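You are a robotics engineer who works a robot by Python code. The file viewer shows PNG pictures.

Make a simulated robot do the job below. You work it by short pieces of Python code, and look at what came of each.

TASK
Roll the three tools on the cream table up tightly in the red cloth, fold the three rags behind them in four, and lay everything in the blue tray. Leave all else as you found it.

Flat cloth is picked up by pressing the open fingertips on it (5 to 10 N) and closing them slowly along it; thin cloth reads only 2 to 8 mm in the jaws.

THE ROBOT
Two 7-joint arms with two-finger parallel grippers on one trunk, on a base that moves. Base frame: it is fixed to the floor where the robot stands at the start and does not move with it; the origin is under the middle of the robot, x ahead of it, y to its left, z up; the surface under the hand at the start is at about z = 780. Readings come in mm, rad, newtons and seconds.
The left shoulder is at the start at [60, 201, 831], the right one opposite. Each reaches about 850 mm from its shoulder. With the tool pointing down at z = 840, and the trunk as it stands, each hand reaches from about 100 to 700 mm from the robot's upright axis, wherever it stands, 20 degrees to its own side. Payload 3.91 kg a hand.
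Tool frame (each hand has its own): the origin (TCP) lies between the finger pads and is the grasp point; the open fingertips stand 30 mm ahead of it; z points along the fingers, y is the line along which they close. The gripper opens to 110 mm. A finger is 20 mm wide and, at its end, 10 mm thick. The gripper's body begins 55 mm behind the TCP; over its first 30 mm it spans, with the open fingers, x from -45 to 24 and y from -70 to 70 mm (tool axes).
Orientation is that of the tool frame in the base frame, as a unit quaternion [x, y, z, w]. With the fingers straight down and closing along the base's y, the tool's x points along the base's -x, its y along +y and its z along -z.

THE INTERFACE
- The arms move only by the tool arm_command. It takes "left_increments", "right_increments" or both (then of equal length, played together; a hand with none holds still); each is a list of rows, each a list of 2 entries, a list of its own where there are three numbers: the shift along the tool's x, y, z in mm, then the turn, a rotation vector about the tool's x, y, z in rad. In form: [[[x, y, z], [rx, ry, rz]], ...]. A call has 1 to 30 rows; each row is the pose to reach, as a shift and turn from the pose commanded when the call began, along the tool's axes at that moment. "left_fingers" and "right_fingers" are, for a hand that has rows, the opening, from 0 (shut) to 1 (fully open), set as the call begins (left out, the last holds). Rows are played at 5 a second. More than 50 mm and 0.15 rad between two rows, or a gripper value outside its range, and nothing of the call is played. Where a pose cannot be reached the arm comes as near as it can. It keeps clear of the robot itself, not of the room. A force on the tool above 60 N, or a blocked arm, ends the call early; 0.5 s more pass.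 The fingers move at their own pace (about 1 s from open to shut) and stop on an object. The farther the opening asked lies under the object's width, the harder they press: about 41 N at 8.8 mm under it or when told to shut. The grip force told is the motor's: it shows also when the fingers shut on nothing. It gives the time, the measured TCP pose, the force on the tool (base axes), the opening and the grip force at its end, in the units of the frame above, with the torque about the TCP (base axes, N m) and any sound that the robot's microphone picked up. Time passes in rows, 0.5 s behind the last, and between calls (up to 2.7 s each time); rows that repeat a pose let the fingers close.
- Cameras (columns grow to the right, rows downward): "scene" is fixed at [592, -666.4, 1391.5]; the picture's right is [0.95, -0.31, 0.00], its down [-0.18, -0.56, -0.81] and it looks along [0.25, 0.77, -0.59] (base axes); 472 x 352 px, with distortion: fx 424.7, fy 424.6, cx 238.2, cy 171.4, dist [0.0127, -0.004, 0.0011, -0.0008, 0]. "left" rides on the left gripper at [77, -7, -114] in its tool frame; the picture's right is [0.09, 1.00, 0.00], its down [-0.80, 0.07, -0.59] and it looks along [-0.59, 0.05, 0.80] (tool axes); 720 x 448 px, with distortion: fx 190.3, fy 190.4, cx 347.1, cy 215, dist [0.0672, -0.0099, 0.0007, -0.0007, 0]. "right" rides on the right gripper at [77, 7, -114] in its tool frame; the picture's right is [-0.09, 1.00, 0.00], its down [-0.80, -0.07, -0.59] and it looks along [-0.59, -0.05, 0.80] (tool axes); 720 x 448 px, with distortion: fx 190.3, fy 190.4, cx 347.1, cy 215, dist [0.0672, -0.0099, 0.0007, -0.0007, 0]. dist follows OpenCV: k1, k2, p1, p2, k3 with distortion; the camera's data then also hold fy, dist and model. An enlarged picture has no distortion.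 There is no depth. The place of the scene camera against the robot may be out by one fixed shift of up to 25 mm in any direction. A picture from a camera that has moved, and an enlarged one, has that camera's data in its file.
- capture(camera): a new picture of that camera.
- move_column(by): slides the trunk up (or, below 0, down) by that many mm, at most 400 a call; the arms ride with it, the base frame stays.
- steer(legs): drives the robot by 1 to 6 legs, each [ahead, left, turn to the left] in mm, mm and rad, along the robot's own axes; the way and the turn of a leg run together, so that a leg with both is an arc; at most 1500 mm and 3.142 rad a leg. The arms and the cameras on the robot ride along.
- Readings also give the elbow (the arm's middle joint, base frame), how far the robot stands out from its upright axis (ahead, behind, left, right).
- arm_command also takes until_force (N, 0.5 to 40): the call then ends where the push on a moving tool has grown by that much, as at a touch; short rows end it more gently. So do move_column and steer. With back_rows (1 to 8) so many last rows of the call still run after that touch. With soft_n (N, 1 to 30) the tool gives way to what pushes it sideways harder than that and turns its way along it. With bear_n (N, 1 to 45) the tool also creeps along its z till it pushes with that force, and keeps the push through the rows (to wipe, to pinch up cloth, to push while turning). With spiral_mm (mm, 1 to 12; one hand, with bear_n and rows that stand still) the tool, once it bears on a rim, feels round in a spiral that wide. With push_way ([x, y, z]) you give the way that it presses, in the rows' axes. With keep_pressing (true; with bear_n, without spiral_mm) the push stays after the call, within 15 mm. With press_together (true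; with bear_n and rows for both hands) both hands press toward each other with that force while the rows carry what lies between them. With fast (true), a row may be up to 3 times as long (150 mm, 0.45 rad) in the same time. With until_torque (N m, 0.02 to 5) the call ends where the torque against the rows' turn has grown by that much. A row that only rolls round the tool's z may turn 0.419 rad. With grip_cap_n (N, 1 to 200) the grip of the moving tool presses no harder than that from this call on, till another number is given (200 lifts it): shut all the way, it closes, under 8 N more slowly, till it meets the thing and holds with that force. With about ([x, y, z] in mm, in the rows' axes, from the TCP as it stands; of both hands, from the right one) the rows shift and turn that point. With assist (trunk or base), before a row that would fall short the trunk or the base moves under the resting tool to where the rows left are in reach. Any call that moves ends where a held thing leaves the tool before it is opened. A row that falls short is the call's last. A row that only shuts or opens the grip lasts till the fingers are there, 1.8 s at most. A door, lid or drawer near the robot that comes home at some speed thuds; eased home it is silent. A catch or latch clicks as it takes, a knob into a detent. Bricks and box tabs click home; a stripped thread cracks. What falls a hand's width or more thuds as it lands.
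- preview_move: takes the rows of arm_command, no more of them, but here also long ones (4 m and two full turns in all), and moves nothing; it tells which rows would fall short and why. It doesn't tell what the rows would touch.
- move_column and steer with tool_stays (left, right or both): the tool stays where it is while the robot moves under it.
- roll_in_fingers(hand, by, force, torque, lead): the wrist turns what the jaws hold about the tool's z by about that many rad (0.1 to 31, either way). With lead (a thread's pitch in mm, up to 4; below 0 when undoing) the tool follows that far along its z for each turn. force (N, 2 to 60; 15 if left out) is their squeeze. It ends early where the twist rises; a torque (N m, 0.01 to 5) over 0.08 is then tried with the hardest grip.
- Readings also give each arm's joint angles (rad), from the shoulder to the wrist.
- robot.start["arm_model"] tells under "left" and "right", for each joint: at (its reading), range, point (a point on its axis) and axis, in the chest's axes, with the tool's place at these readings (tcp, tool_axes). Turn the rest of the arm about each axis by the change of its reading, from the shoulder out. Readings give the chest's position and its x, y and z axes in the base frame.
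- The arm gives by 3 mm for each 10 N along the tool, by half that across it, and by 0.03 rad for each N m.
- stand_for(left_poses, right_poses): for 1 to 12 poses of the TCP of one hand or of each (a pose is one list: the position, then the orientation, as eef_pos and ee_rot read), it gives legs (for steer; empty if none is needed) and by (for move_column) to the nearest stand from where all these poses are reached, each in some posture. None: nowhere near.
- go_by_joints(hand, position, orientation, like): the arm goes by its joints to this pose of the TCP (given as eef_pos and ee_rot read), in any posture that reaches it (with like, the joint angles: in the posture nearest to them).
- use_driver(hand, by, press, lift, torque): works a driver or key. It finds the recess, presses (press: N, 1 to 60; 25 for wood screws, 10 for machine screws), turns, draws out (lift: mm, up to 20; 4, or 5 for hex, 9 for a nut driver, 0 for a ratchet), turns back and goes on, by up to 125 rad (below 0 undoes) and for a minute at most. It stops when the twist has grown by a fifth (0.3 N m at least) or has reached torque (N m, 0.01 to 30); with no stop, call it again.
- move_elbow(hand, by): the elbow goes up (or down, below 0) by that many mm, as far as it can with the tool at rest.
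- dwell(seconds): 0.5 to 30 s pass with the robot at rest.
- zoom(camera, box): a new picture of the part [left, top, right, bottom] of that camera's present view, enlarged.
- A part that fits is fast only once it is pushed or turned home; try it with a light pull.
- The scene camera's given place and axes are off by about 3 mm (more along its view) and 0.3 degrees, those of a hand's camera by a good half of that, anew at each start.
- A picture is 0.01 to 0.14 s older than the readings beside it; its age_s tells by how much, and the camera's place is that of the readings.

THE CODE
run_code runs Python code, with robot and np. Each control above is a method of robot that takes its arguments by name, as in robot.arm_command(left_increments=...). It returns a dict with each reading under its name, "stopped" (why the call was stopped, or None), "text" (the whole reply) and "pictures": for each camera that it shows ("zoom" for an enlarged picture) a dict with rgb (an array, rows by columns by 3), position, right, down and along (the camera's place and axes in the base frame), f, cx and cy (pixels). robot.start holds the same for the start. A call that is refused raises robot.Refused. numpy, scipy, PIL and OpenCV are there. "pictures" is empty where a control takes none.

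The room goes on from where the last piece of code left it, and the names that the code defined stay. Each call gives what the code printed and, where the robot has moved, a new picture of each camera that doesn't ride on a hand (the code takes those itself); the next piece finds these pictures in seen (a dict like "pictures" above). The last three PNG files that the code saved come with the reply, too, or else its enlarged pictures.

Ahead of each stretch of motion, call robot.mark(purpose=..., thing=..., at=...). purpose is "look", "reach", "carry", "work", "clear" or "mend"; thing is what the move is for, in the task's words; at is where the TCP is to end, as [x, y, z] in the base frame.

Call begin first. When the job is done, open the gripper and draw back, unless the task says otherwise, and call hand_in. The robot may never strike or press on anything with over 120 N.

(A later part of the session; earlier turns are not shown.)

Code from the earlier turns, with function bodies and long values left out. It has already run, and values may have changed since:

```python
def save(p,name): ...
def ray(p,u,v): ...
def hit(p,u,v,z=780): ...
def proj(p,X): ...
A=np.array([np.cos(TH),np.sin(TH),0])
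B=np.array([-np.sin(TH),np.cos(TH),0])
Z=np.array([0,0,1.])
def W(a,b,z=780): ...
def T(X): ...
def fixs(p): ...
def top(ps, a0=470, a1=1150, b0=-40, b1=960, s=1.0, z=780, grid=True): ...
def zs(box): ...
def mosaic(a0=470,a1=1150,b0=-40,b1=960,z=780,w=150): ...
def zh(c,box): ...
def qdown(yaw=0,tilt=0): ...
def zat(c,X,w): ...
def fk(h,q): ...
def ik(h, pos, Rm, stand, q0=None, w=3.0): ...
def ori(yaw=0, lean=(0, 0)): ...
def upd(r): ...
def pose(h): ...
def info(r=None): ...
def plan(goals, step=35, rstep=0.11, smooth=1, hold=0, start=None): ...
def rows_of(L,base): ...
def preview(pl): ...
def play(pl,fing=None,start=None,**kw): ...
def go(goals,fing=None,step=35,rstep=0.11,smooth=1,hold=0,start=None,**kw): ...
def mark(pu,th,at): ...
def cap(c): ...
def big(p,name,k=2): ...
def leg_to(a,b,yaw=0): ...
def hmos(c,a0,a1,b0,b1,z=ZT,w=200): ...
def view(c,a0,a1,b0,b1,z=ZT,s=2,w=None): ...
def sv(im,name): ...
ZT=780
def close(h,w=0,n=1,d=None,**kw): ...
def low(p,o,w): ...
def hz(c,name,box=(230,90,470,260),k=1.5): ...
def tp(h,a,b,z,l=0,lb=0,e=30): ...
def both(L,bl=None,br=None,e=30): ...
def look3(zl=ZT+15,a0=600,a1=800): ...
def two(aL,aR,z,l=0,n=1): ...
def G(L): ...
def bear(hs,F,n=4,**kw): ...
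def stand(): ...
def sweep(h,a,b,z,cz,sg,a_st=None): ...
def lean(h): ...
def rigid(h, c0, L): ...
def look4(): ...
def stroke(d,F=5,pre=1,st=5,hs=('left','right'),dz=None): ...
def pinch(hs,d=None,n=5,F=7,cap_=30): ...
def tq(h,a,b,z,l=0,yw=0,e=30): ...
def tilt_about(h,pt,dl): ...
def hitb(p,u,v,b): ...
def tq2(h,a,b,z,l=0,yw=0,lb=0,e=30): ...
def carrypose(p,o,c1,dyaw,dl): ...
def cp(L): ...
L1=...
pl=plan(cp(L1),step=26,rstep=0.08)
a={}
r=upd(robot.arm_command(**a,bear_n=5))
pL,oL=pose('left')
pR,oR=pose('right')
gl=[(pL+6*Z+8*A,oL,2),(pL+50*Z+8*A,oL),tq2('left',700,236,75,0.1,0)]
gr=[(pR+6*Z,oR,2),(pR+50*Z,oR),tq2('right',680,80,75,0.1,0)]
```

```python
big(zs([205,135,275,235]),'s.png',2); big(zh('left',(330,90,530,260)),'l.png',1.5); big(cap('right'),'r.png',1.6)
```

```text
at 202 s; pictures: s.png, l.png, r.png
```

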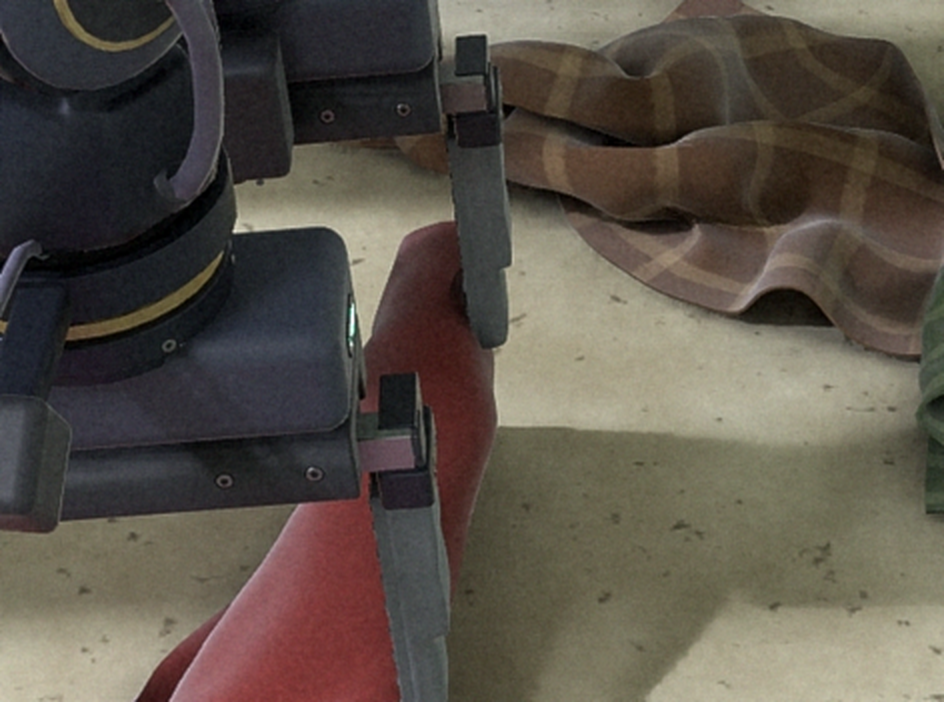

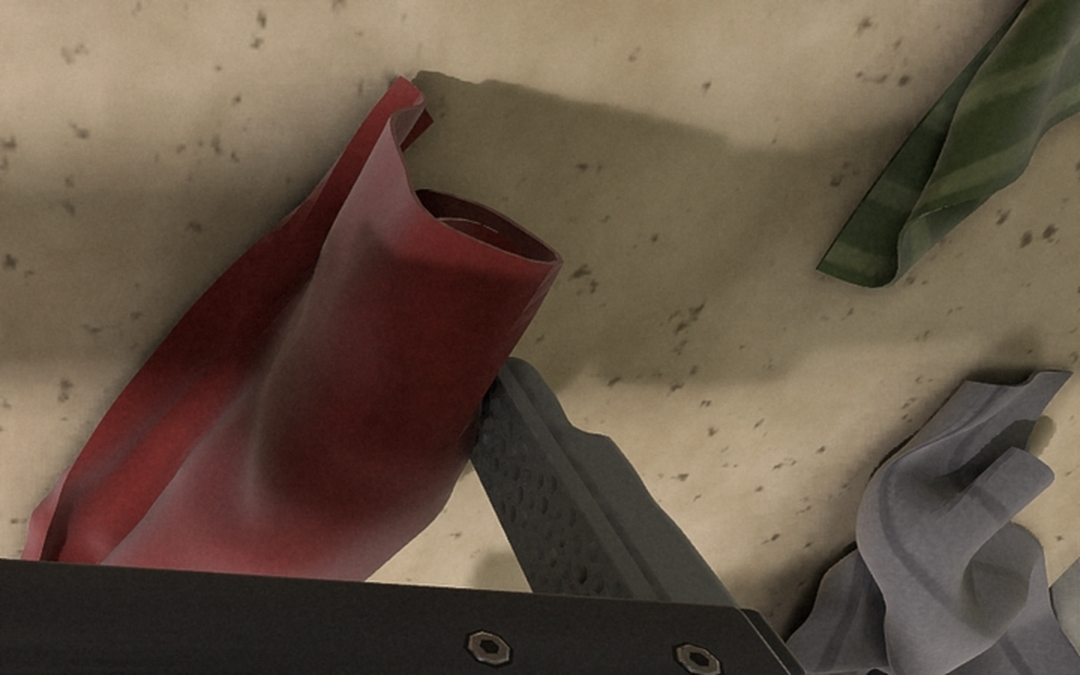

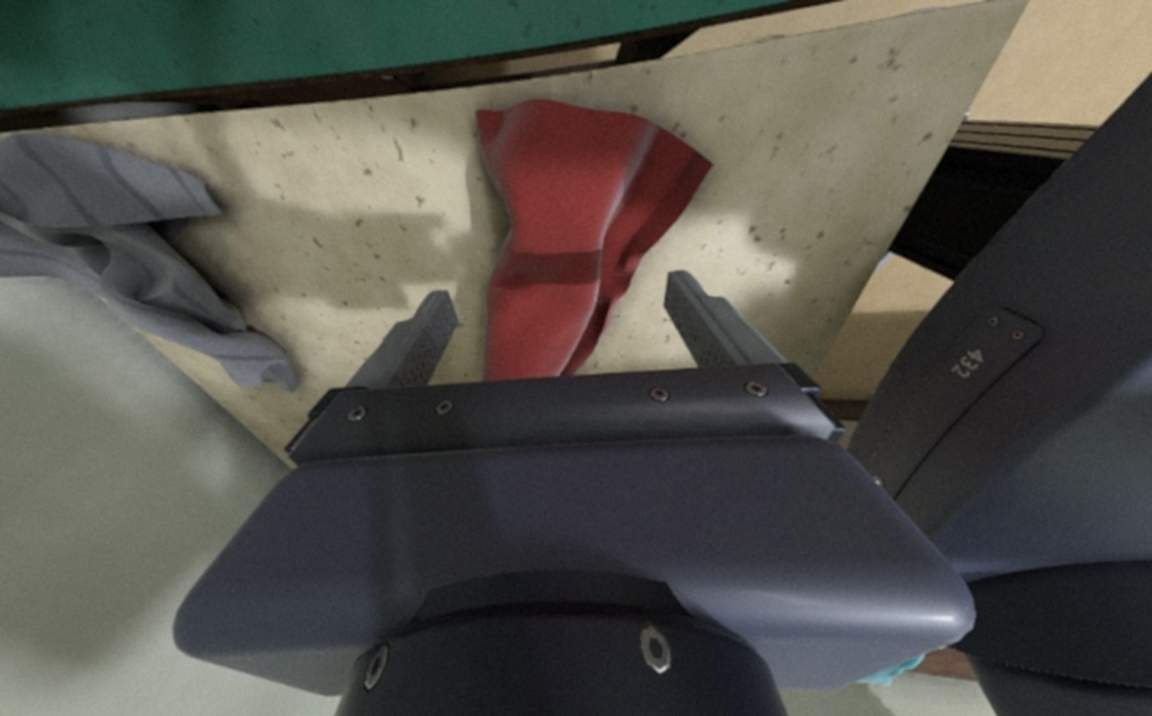

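```python
mark('mend','red cloth with the tools',W(735,236,ZT+60))
go({'left':[tq2('left',708,236,45,0.1,0),tq2('left',718,236,22,0.1,0),tq2('left',745,236,20,0.05,0)]},step=10); info()
look3(zl=ZT+10,a0=610,a1=850)
```

```text
["left joints allow a turn about the tool's z of: [2.443, -4.887]", 'stops so far: 1']
t=204.8 stop=None
 left: [743.2 236.2 829.4] z[ 0.05  0.   -1.  ] x[0. 1. 0.] F[-0.1 -0.4  0.1] w=109.8 g=0.2 q=[-0.59  1.   -0.17  1.58 -0.3   0.7  -0.97]
 right: [678.7  82.4 884. ] z[ 0.1   0.   -0.99] x[-0. -1. -0.] F[1.8 3.9 1.7] w=110.0 g=0.0 q=[-0.21  0.47 -0.04  2.14 -0.68  0.59 -0.72]
at 205 s; pictures: scene, v.png, s.png
```

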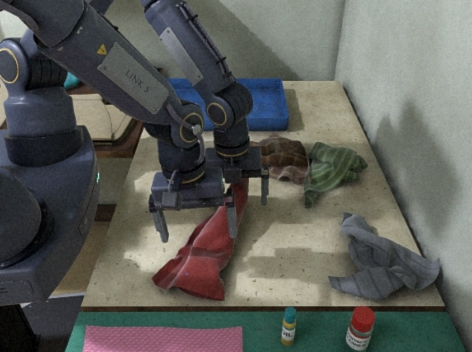

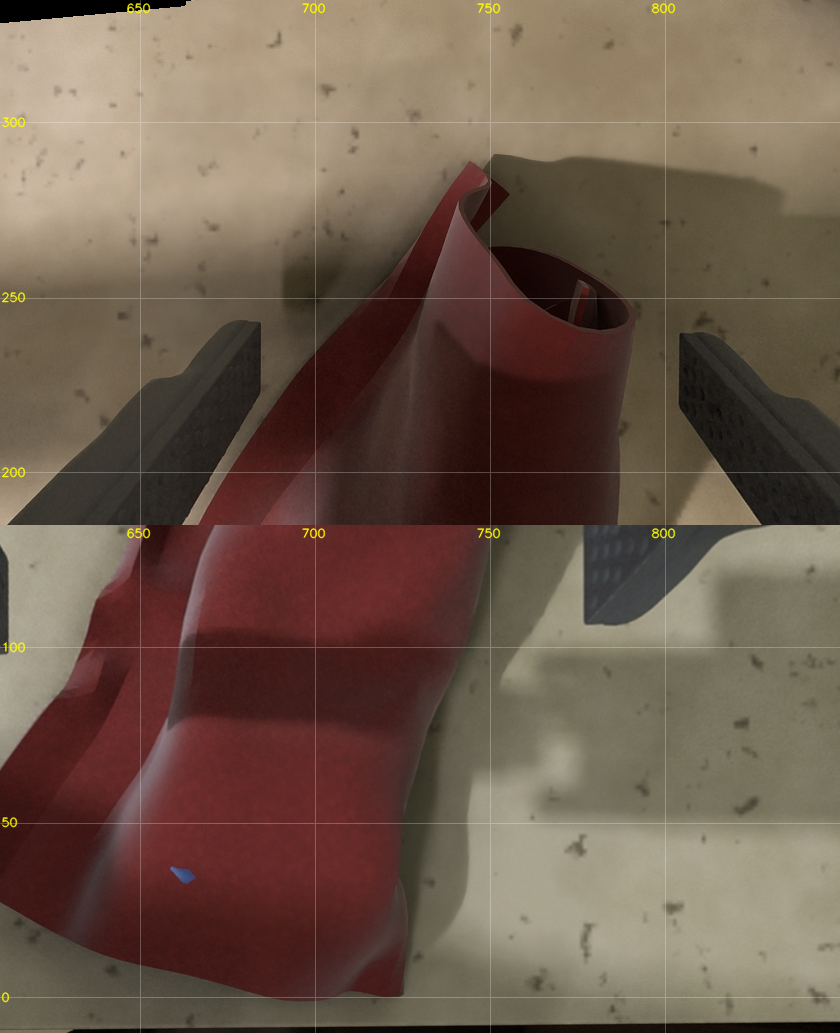

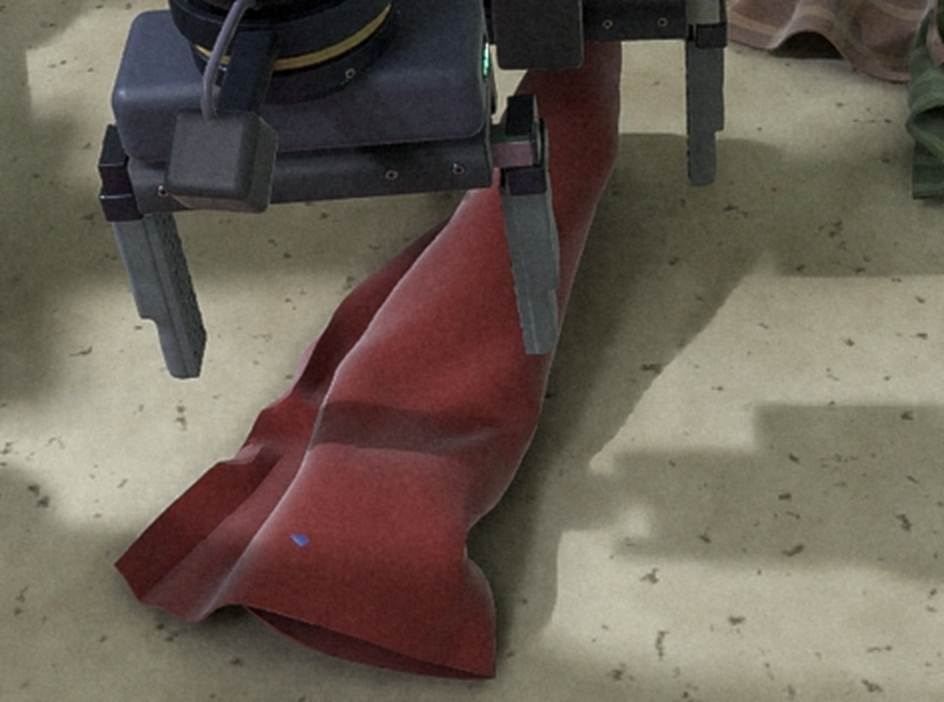

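```python
mark('mend','red cloth',W(688,198,ZT+32))
gl=[tq2('left',742,236,105,0.03,0),tq2('left',684,204,100,0.0,-.5,-0.08)]
gr=[tq2('right',660,76,78,0.05,-.2),tq2('right',634,64,62,0.0,-.48,0.05)]
pl=plan({'left':gl,'right':gr},step=28); r=preview(pl)
if 'every row' in r['text']:
    play(pl,fing={'right':26}); info()
    sv(np.vstack([view('left',590,830,150,310,z=ZT+3,s=3.5),view('right',590,830,-10,150,z=ZT+3,s=3.5)]),'v.png'); big(zs([130,150,310,305]),'s.png',2)
```

```text
preview: every row is in reach
["left joints allow a turn about the tool's z of: [2.094, -5.411]", "right joints allow a turn about the tool's z of: [5.061, -2.967]", 'stops so far: 1']
t=207.4 stop=None
 left: [685.1 206.5 910.5] z[-0.04 -0.07 -1.  ] x[ 0.48  0.87 -0.08] F[ 0.2 -0.   0. ] w=109.8 g=0.1 q=[-0.57  0.79  0.04  1.69 -0.3   0.88 -1.37]
 right: [633.   62.7 872.4] z[ 0.03  0.04 -1.  ] x[-0.46 -0.89 -0.05] F[0.9 2.7 0.7] w=26.5 g=0.0 q=[-0.21  0.41 -0.13  2.27 -0.55  0.52 -0.4 ]
at 207 s; pictures: scene, v.png, s.png
```

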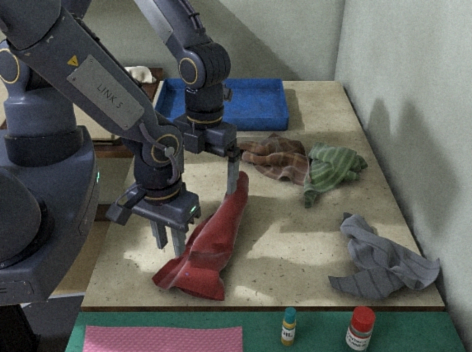

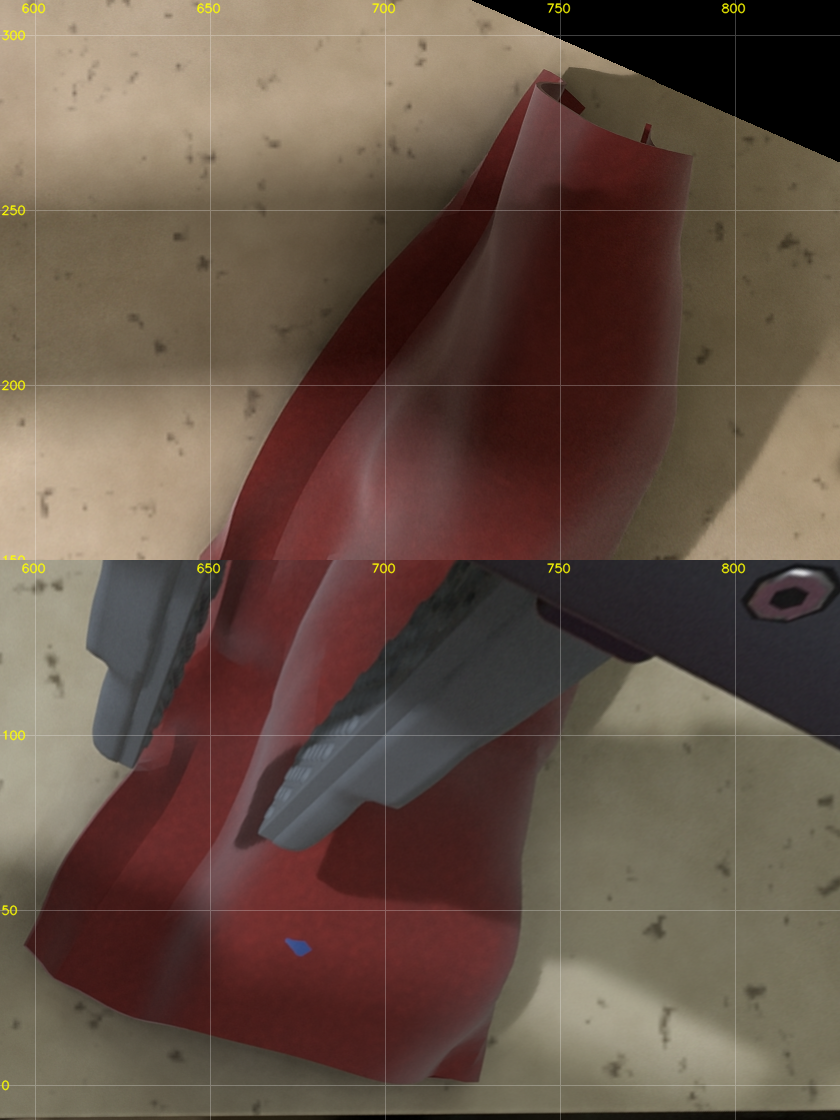

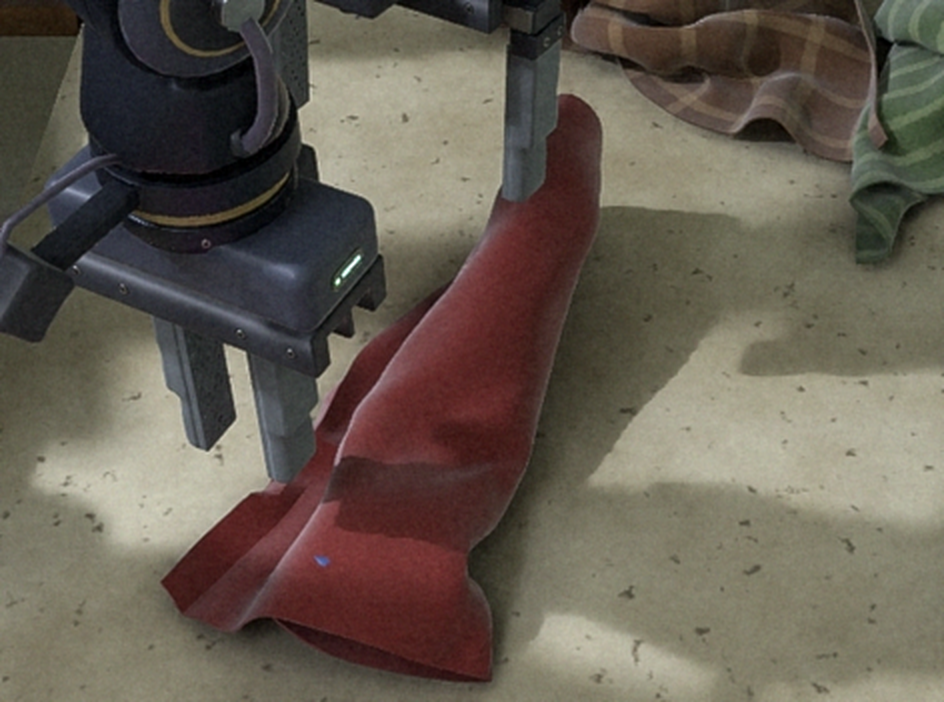

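```python
gl=[tq2('left',684,207,75,0.03,-.54,-0.08)+(4,),tq2('left',686,206,30,0.03,-.55,-0.08),tq2('left',688,205,5,0.02,-.55,-0.08)]
gr=[tq2('right',621,60,50,0,-.52,0.05),tq2('right',619,59,25,0,-.55,0.05),tq2('right',619,59,5,0,-.55,0.05)]
go({'left':gl,'right':gr},fing={'left':27,'right':27},step=22)
bear(['left','right'],6,n=3); info()
pinch(['left','right'],None,F=6,cap_=30); info(); look4()
```

```text
["left joints allow a turn about the tool's z of: [2.094, -5.411]", "right joints allow a turn about the tool's z of: [5.061, -3.316]", 'stops so far: 1']
t=210.9 stop=None
 left: [688.6 206.9 811.5] z[-0.02 -0.08 -1.  ] x[ 0.52  0.85 -0.08] F[-0.8 -0.1  6.7] w=27.3 g=0.0 q=[-0.52  1.    0.    1.71 -0.38  0.63 -1.38]
 right: [618.   58.  812.6] z[ 0.02  0.05 -1.  ] x[-0.52 -0.85 -0.05] F[1.2 2.5 1. ] w=26.5 g=0.1 q=[-0.24  0.61 -0.27  2.32 -0.65  0.25 -0.25]
t=213.9 stop=None
 left: [689.1 206.6 811.6] z[-0.02 -0.08 -1.  ] x[ 0.52  0.85 -0.08] F[-0.4 -0.2  6.7] w=2.3 g=24.9 q=[-0.52  1.    0.    1.71 -0.38  0.63 -1.38]
 right: [618.5  57.9 811.7] z[ 0.02  0.05 -1.  ] x[-0.52 -0.85 -0.05] F[1.  2.8 5.8] w=1.9 g=24.8 q=[-0.25  0.62 -0.28  2.32 -0.66  0.24 -0.24]
at 214 s; pictures: scene, v.png, s.png
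```

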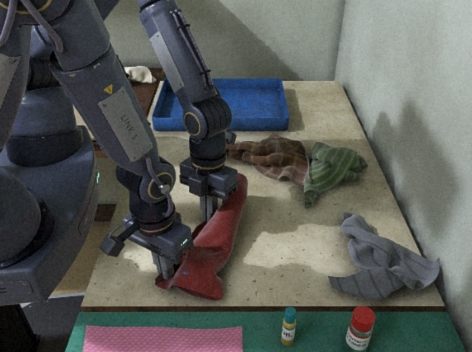

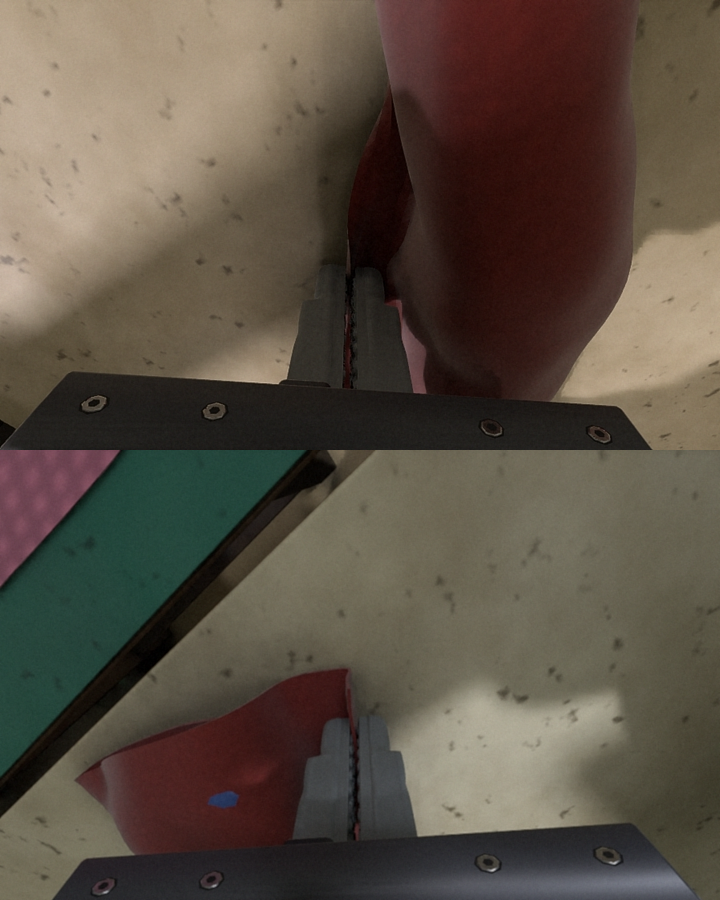

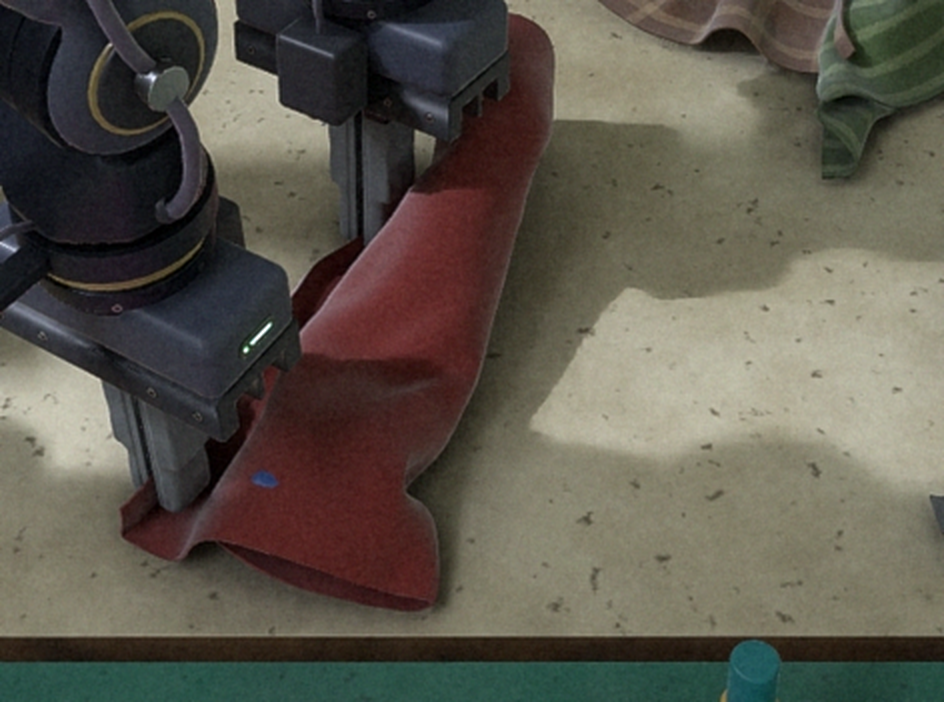

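```python
gl=[tq2('left',686,206,40,0.02,-.55,-0.08),tq2('left',712,210,95,0,-.45,-0.05),tq2('left',765,216,135,-0.1,-.25,-0.03)]
gr=[tq2('right',621,58,40,0,-.55,0.05),tq2('right',660,56,95,0,-.45,0.05),tq2('right',735,57,135,-0.1,-.25,0.03)]
mark('work','red cloth',gl[-1][0])
pl=plan({'left':gl,'right':gr},step=22); r=preview(pl)
if 'every row' in r['text']:
    play(pl); info(); look4()
```

```text
preview: every row is in reach
["left joints allow a turn about the tool's z of: [1.92, -4.887]", "right joints allow a turn about the tool's z of: [5.061, -2.618]", 'stops so far: 1']
t=216.8 stop=None
 left: [767.7 216.8 942.2] z[-0.11 -0.   -0.99] x[ 0.25  0.97 -0.03] F[ 0.3 -0.4 -0.2] w=2.3 g=25.2 q=[-0.54  0.94 -0.    1.25 -0.26  1.24 -1.27]
 right: [737.4  54.9 943.1] z[-0.09  0.06 -0.99] x[-0.25 -0.97 -0.03] F[1.  3.  1.5] w=1.9 g=24.7 q=[-0.04  0.48  0.04  1.77 -0.35  1.03 -0.91]
at 218 s; pictures: scene, v.png, s.png
```

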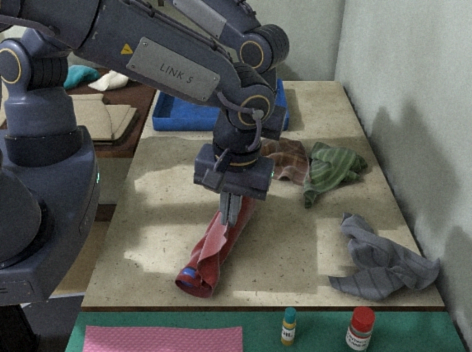

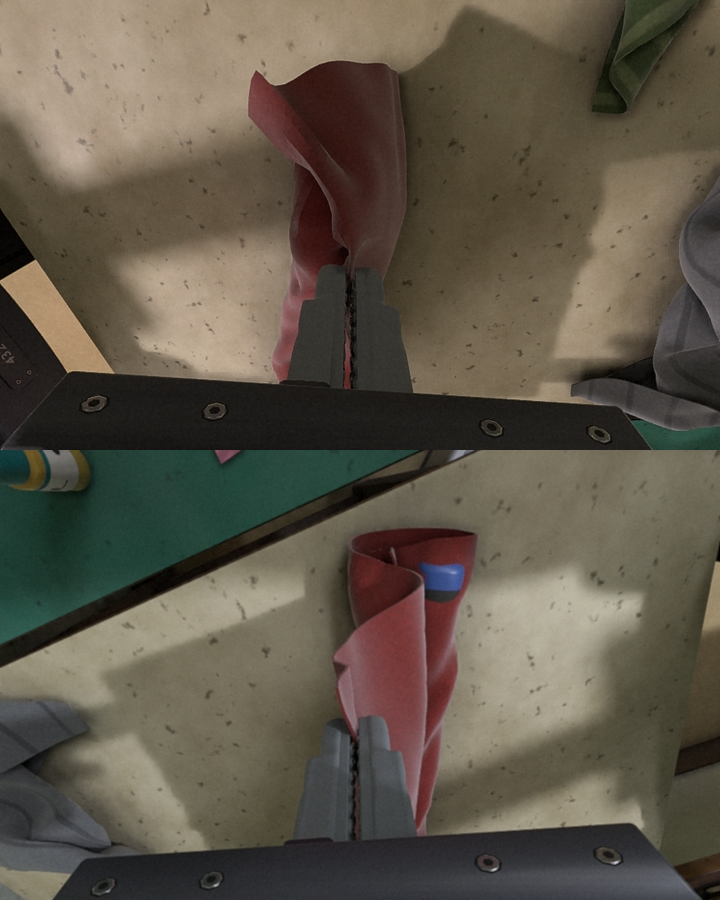

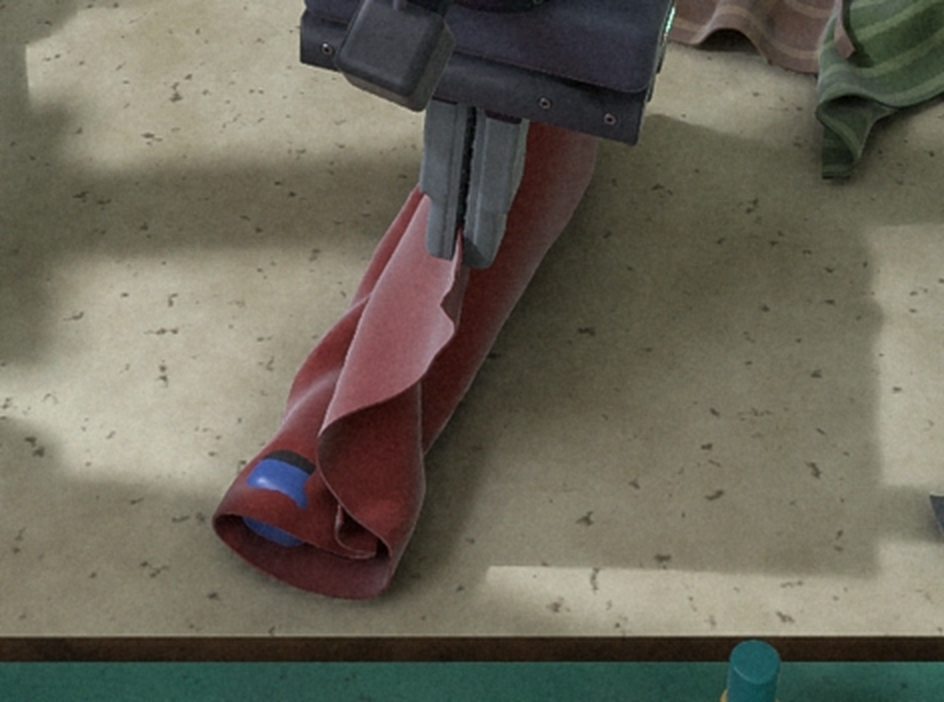

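```python
gl=[tq2('left',772,220,175,-0.1,-.15,-0.03),tq2('left',778,224,225,-0.1,-.08,-0.03)]
gr=[tq2('right',755,60,175,-0.1,-.15,0.03),tq2('right',772,62,225,-0.1,-.08,0.03)]
mark('work','red cloth',gl[-1][0])
pl=plan({'left':gl,'right':gr},step=12); r=preview(pl)
if 'every row' in r['text']:
    play(pl); info(); look4()
```

```text
preview: every row is in reach
["left joints allow a turn about the tool's z of: [2.094, -4.712]", "right joints allow a turn about the tool's z of: [5.236, -2.094]", 'stops so far: 1']
t=220.7 stop=None
 left: [ 781.9  224.6 1034.5] z[-0.1  -0.03 -0.99] x[ 0.08  1.   -0.04] F[-0.  -0.2 -0.4] w=2.3 g=25.3 q=[-0.56  0.87 -0.02  1.07 -0.22  1.48 -1.15]
 right: [ 774.8   62.  1034.8] z[-0.1   0.03 -0.99] x[-0.08 -1.   -0.02] F[1.1 3.5 0.7] w=1.9 g=24.6 q=[-0.07  0.47  0.1   1.48 -0.34  1.36 -1.09]
at 222 s; pictures: scene, v.png, s.png
```

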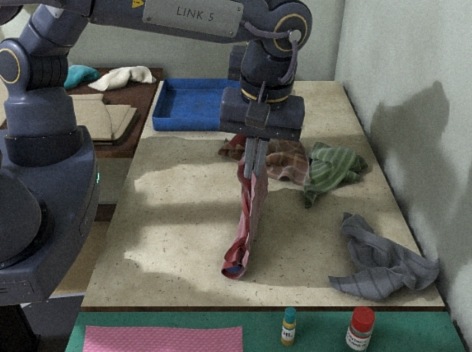

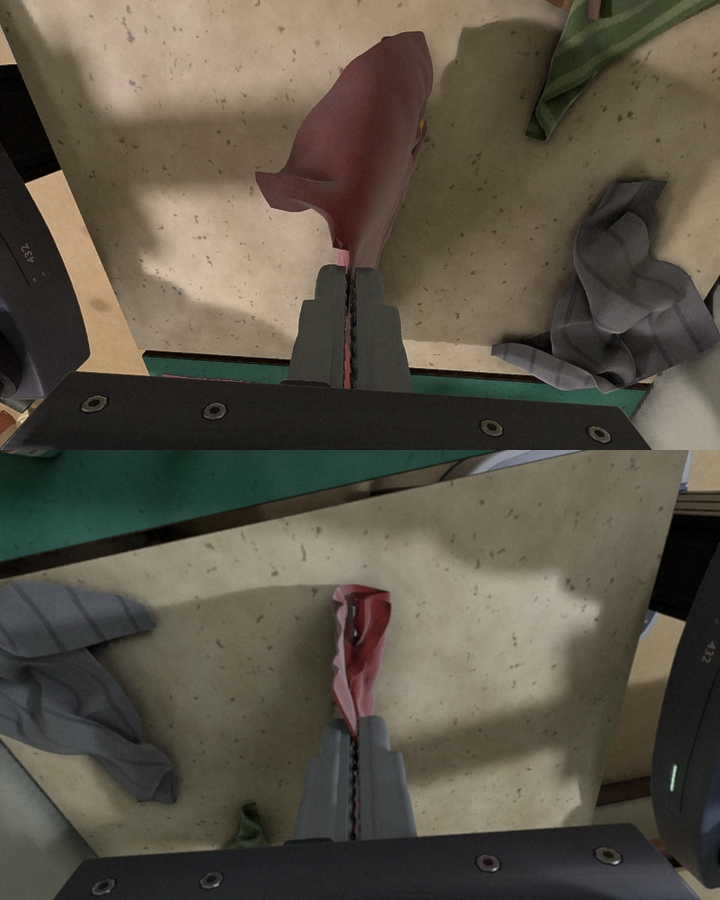

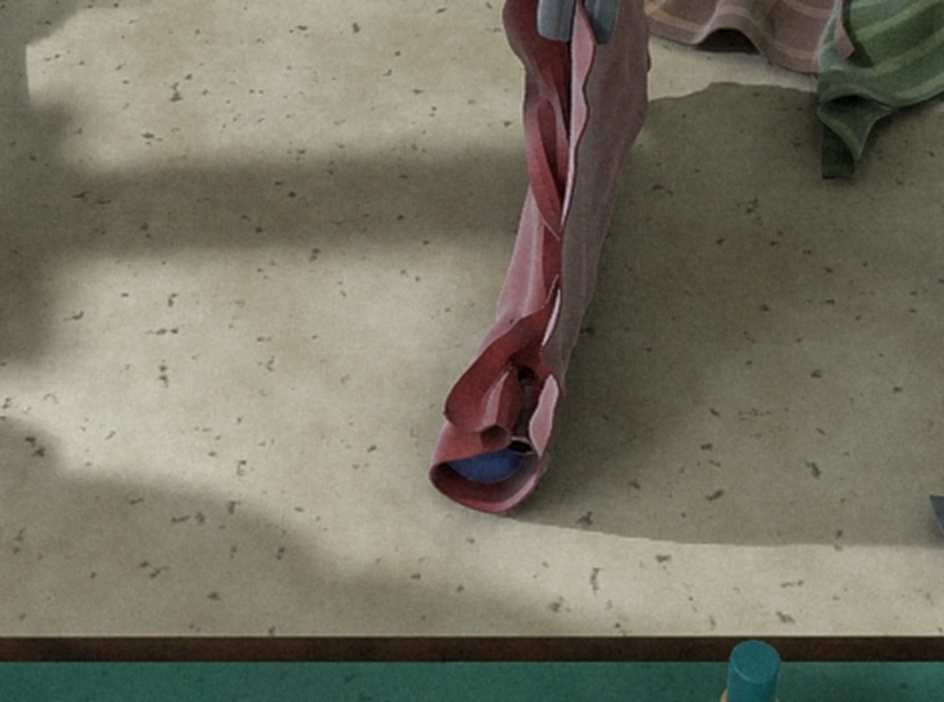

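```python
big(zs([200,225,279,284]),'s.png',2); big(zh('right',(290,85,410,185)),'r.png',1.5); big(zs([195,140,300,230]),'s2.png',2)
```

```text
at 226 s; pictures: s.png, r.png, s2.png
```

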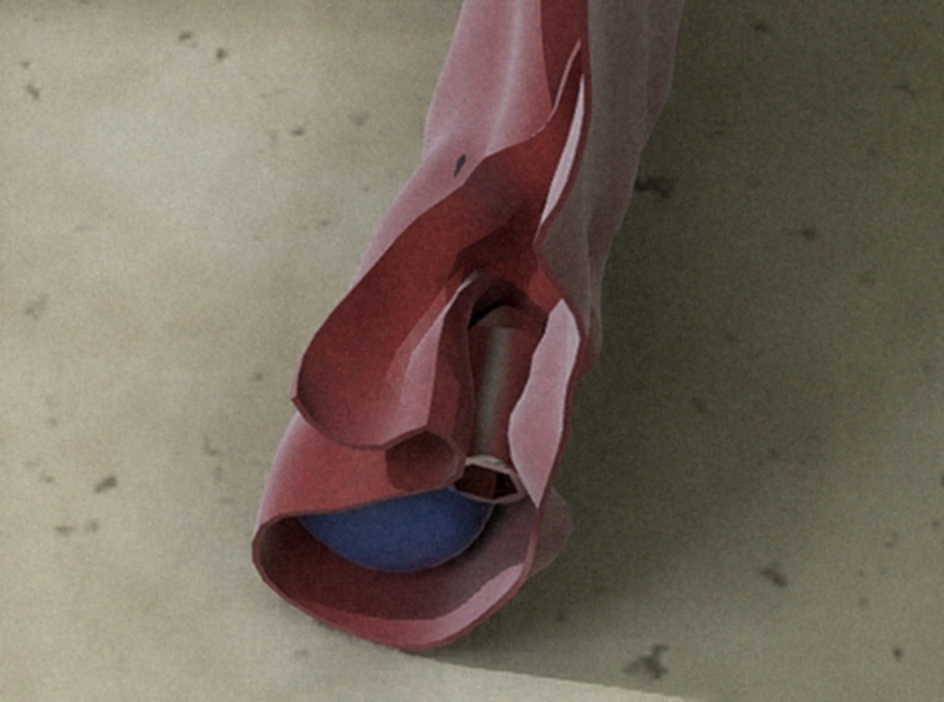

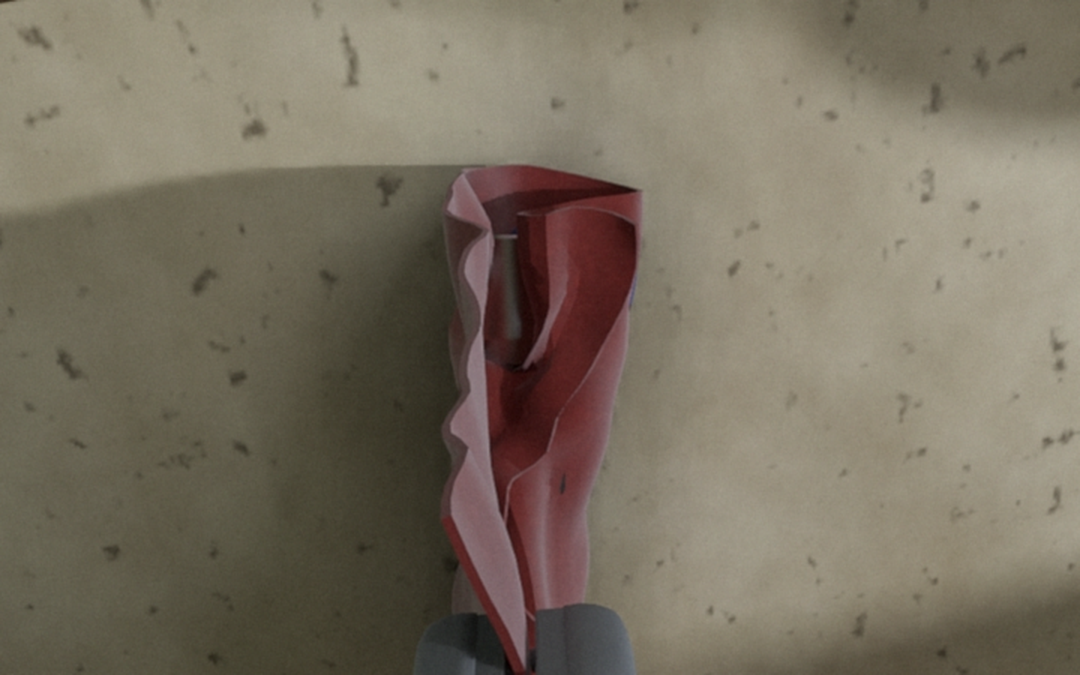

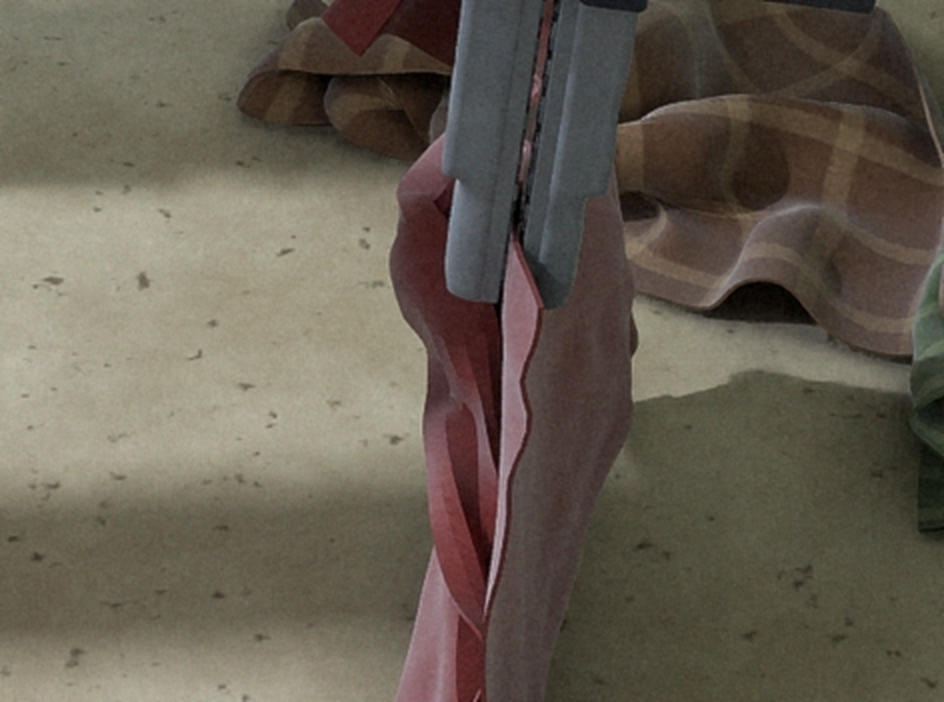

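```python
gl=[tq2('left',720,228,222,-0.1,-.03,-0.03),tq2('left',650,230,222,-0.1,0,-0.03)]
gr=[tq2('right',720,66,222,-0.1,-.03,0.03),tq2('right',655,68,222,-0.1,0,0.03)]
mark('work','red cloth',gl[-1][0])
pl=plan({'left':gl,'right':gr},step=14); r=preview(pl)
if 'every row' in r['text']:
    play(pl); info(); look4()
```

```text
preview: every row is in reach
["left joints allow a turn about the tool's z of: [2.793, -4.887]", "right joints allow a turn about the tool's z of: [4.189, -1.92]", 'stops so far: 1']
t=229.1 stop=None
 left: [ 653.3  231.1 1032.1] z[-0.1  -0.03 -0.99] x[-0.    1.   -0.03] F[ 0.4 -0.2 -0.9] w=2.3 g=25.9 q=[-0.69  0.55 -0.03  1.63 -0.19  1.26 -0.93]
 right: [ 658.    67.  1031.4] z[-0.1   0.03 -0.99] x[-0.01 -1.   -0.03] F[1.4 3.2 1.5] w=1.9 g=24.7 q=[-0.11  0.18  0.15  1.9  -0.31  1.24 -1.04]
at 230 s; pictures: scene, v.png, s.png
```

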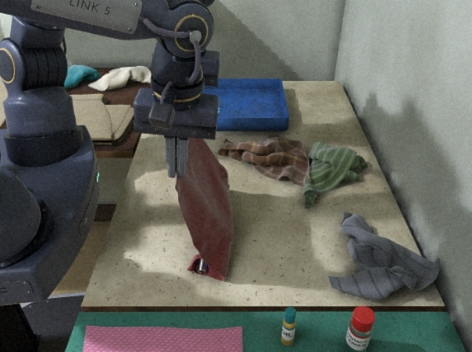

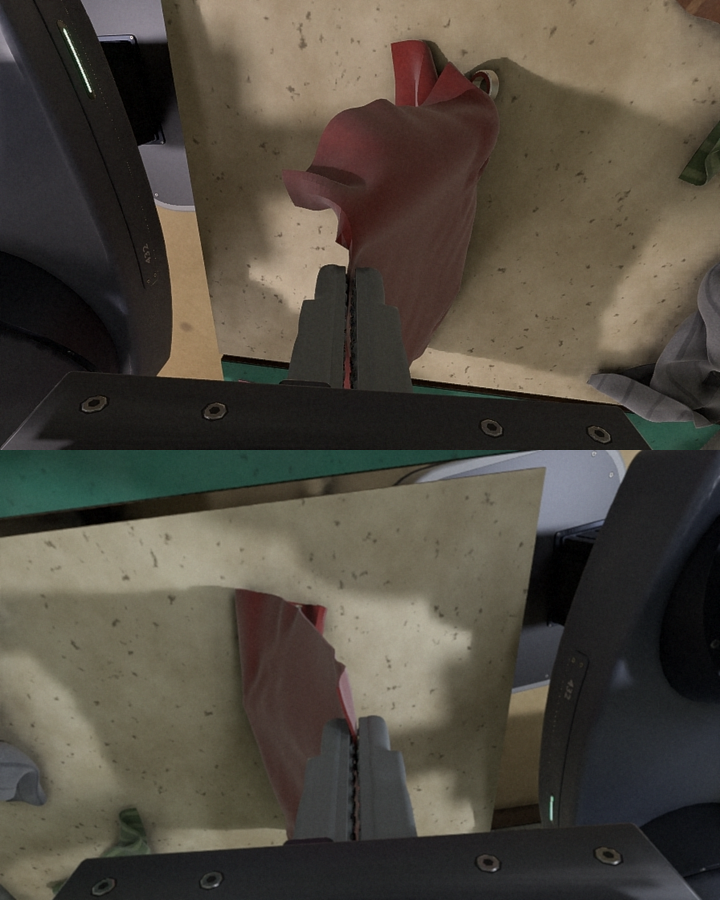

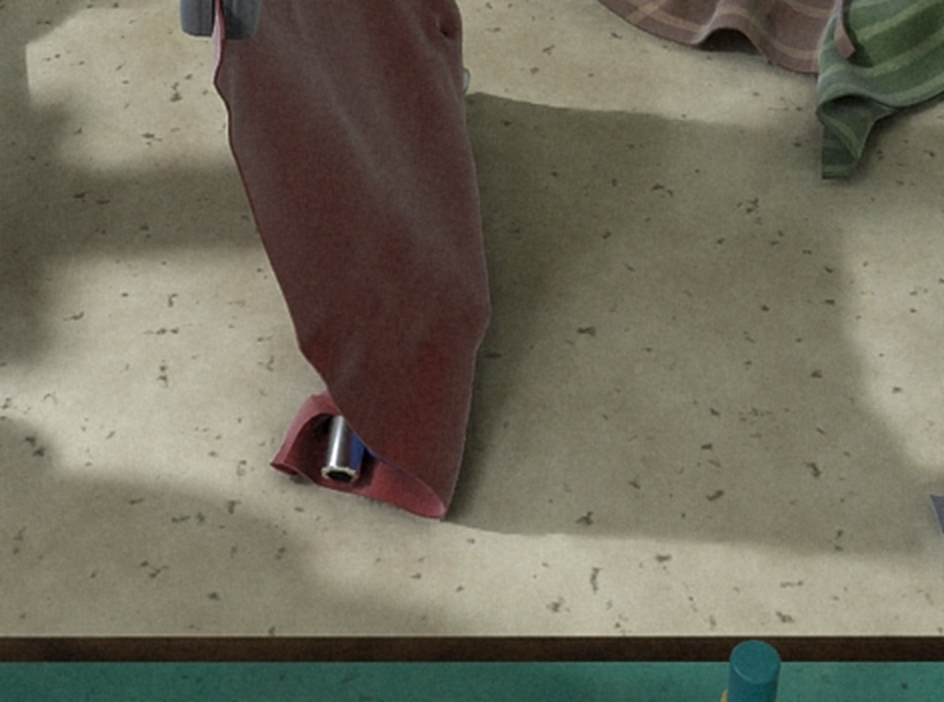

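```python
import inspect
print(info())
```

```text
t=229.1 stop=None
 left: [ 653.3  231.1 1032.1] z[-0.1  -0.03 -0.99] x[-0.    1.   -0.03] F[ 0.4 -0.2 -0.9] w=2.3 g=25.9 q=[-0.69  0.55 -0.03  1.63 -0.19  1.26 -0.93]
 right: [ 658.    67.  1031.4] z[-0.1   0.03 -0.99] x[-0.01 -1.   -0.03] F[1.4 3.2 1.5] w=1.9 g=24.7 q=[-0.11  0.18  0.15  1.9  -0.31  1.24 -1.04]
None
at 230 s; pictures: none, as the robot has not moved
```

```python
p=cap('scene'); big(p,'full.png',2.5)
big(zs([150,170,290,290]),'s.png',2)
sv(np.vstack([cap('left')['rgb'],cap('right')['rgb']]),'v.png')
```

```text
at 235 s; pictures: full.png, s.png, v.png
```

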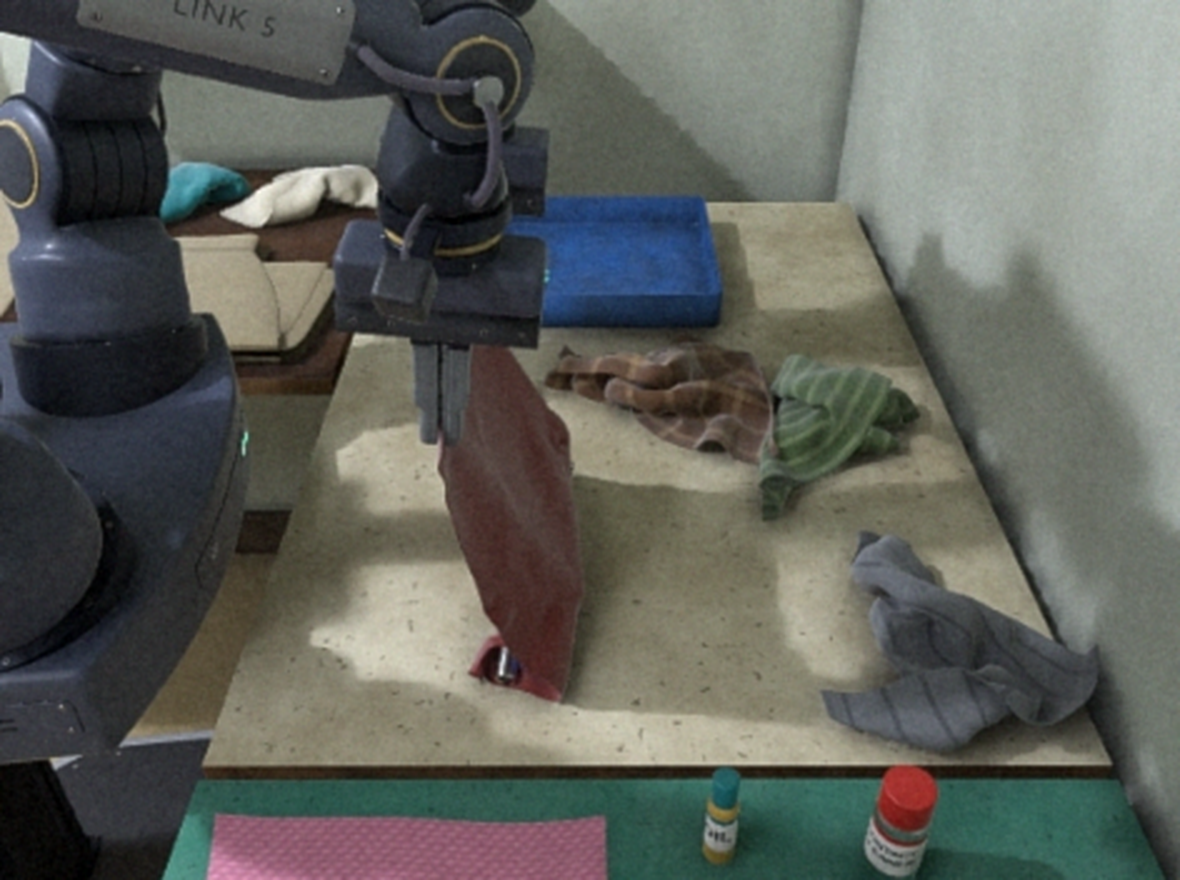

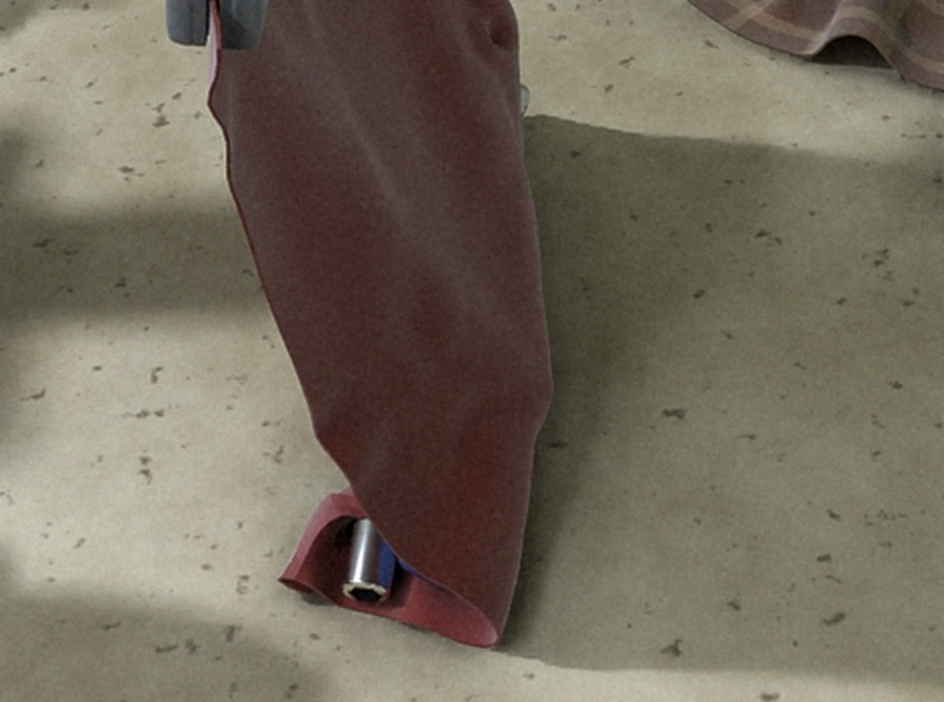

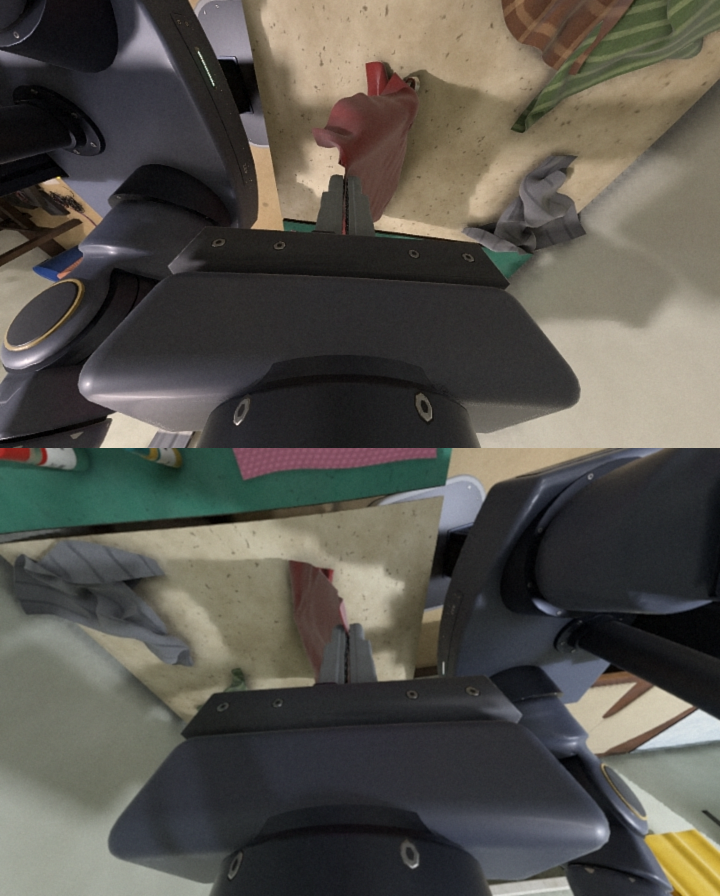

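```python
big(zh('left',(330,45,450,135)),'v.png',1.5)
big(zh('right',(270,95,390,185)),'s.png',1.5)
big(zs([200,165,260,210]),'full.png',1.5)
```

```text
at 239 s; pictures: v.png, s.png, full.png
```

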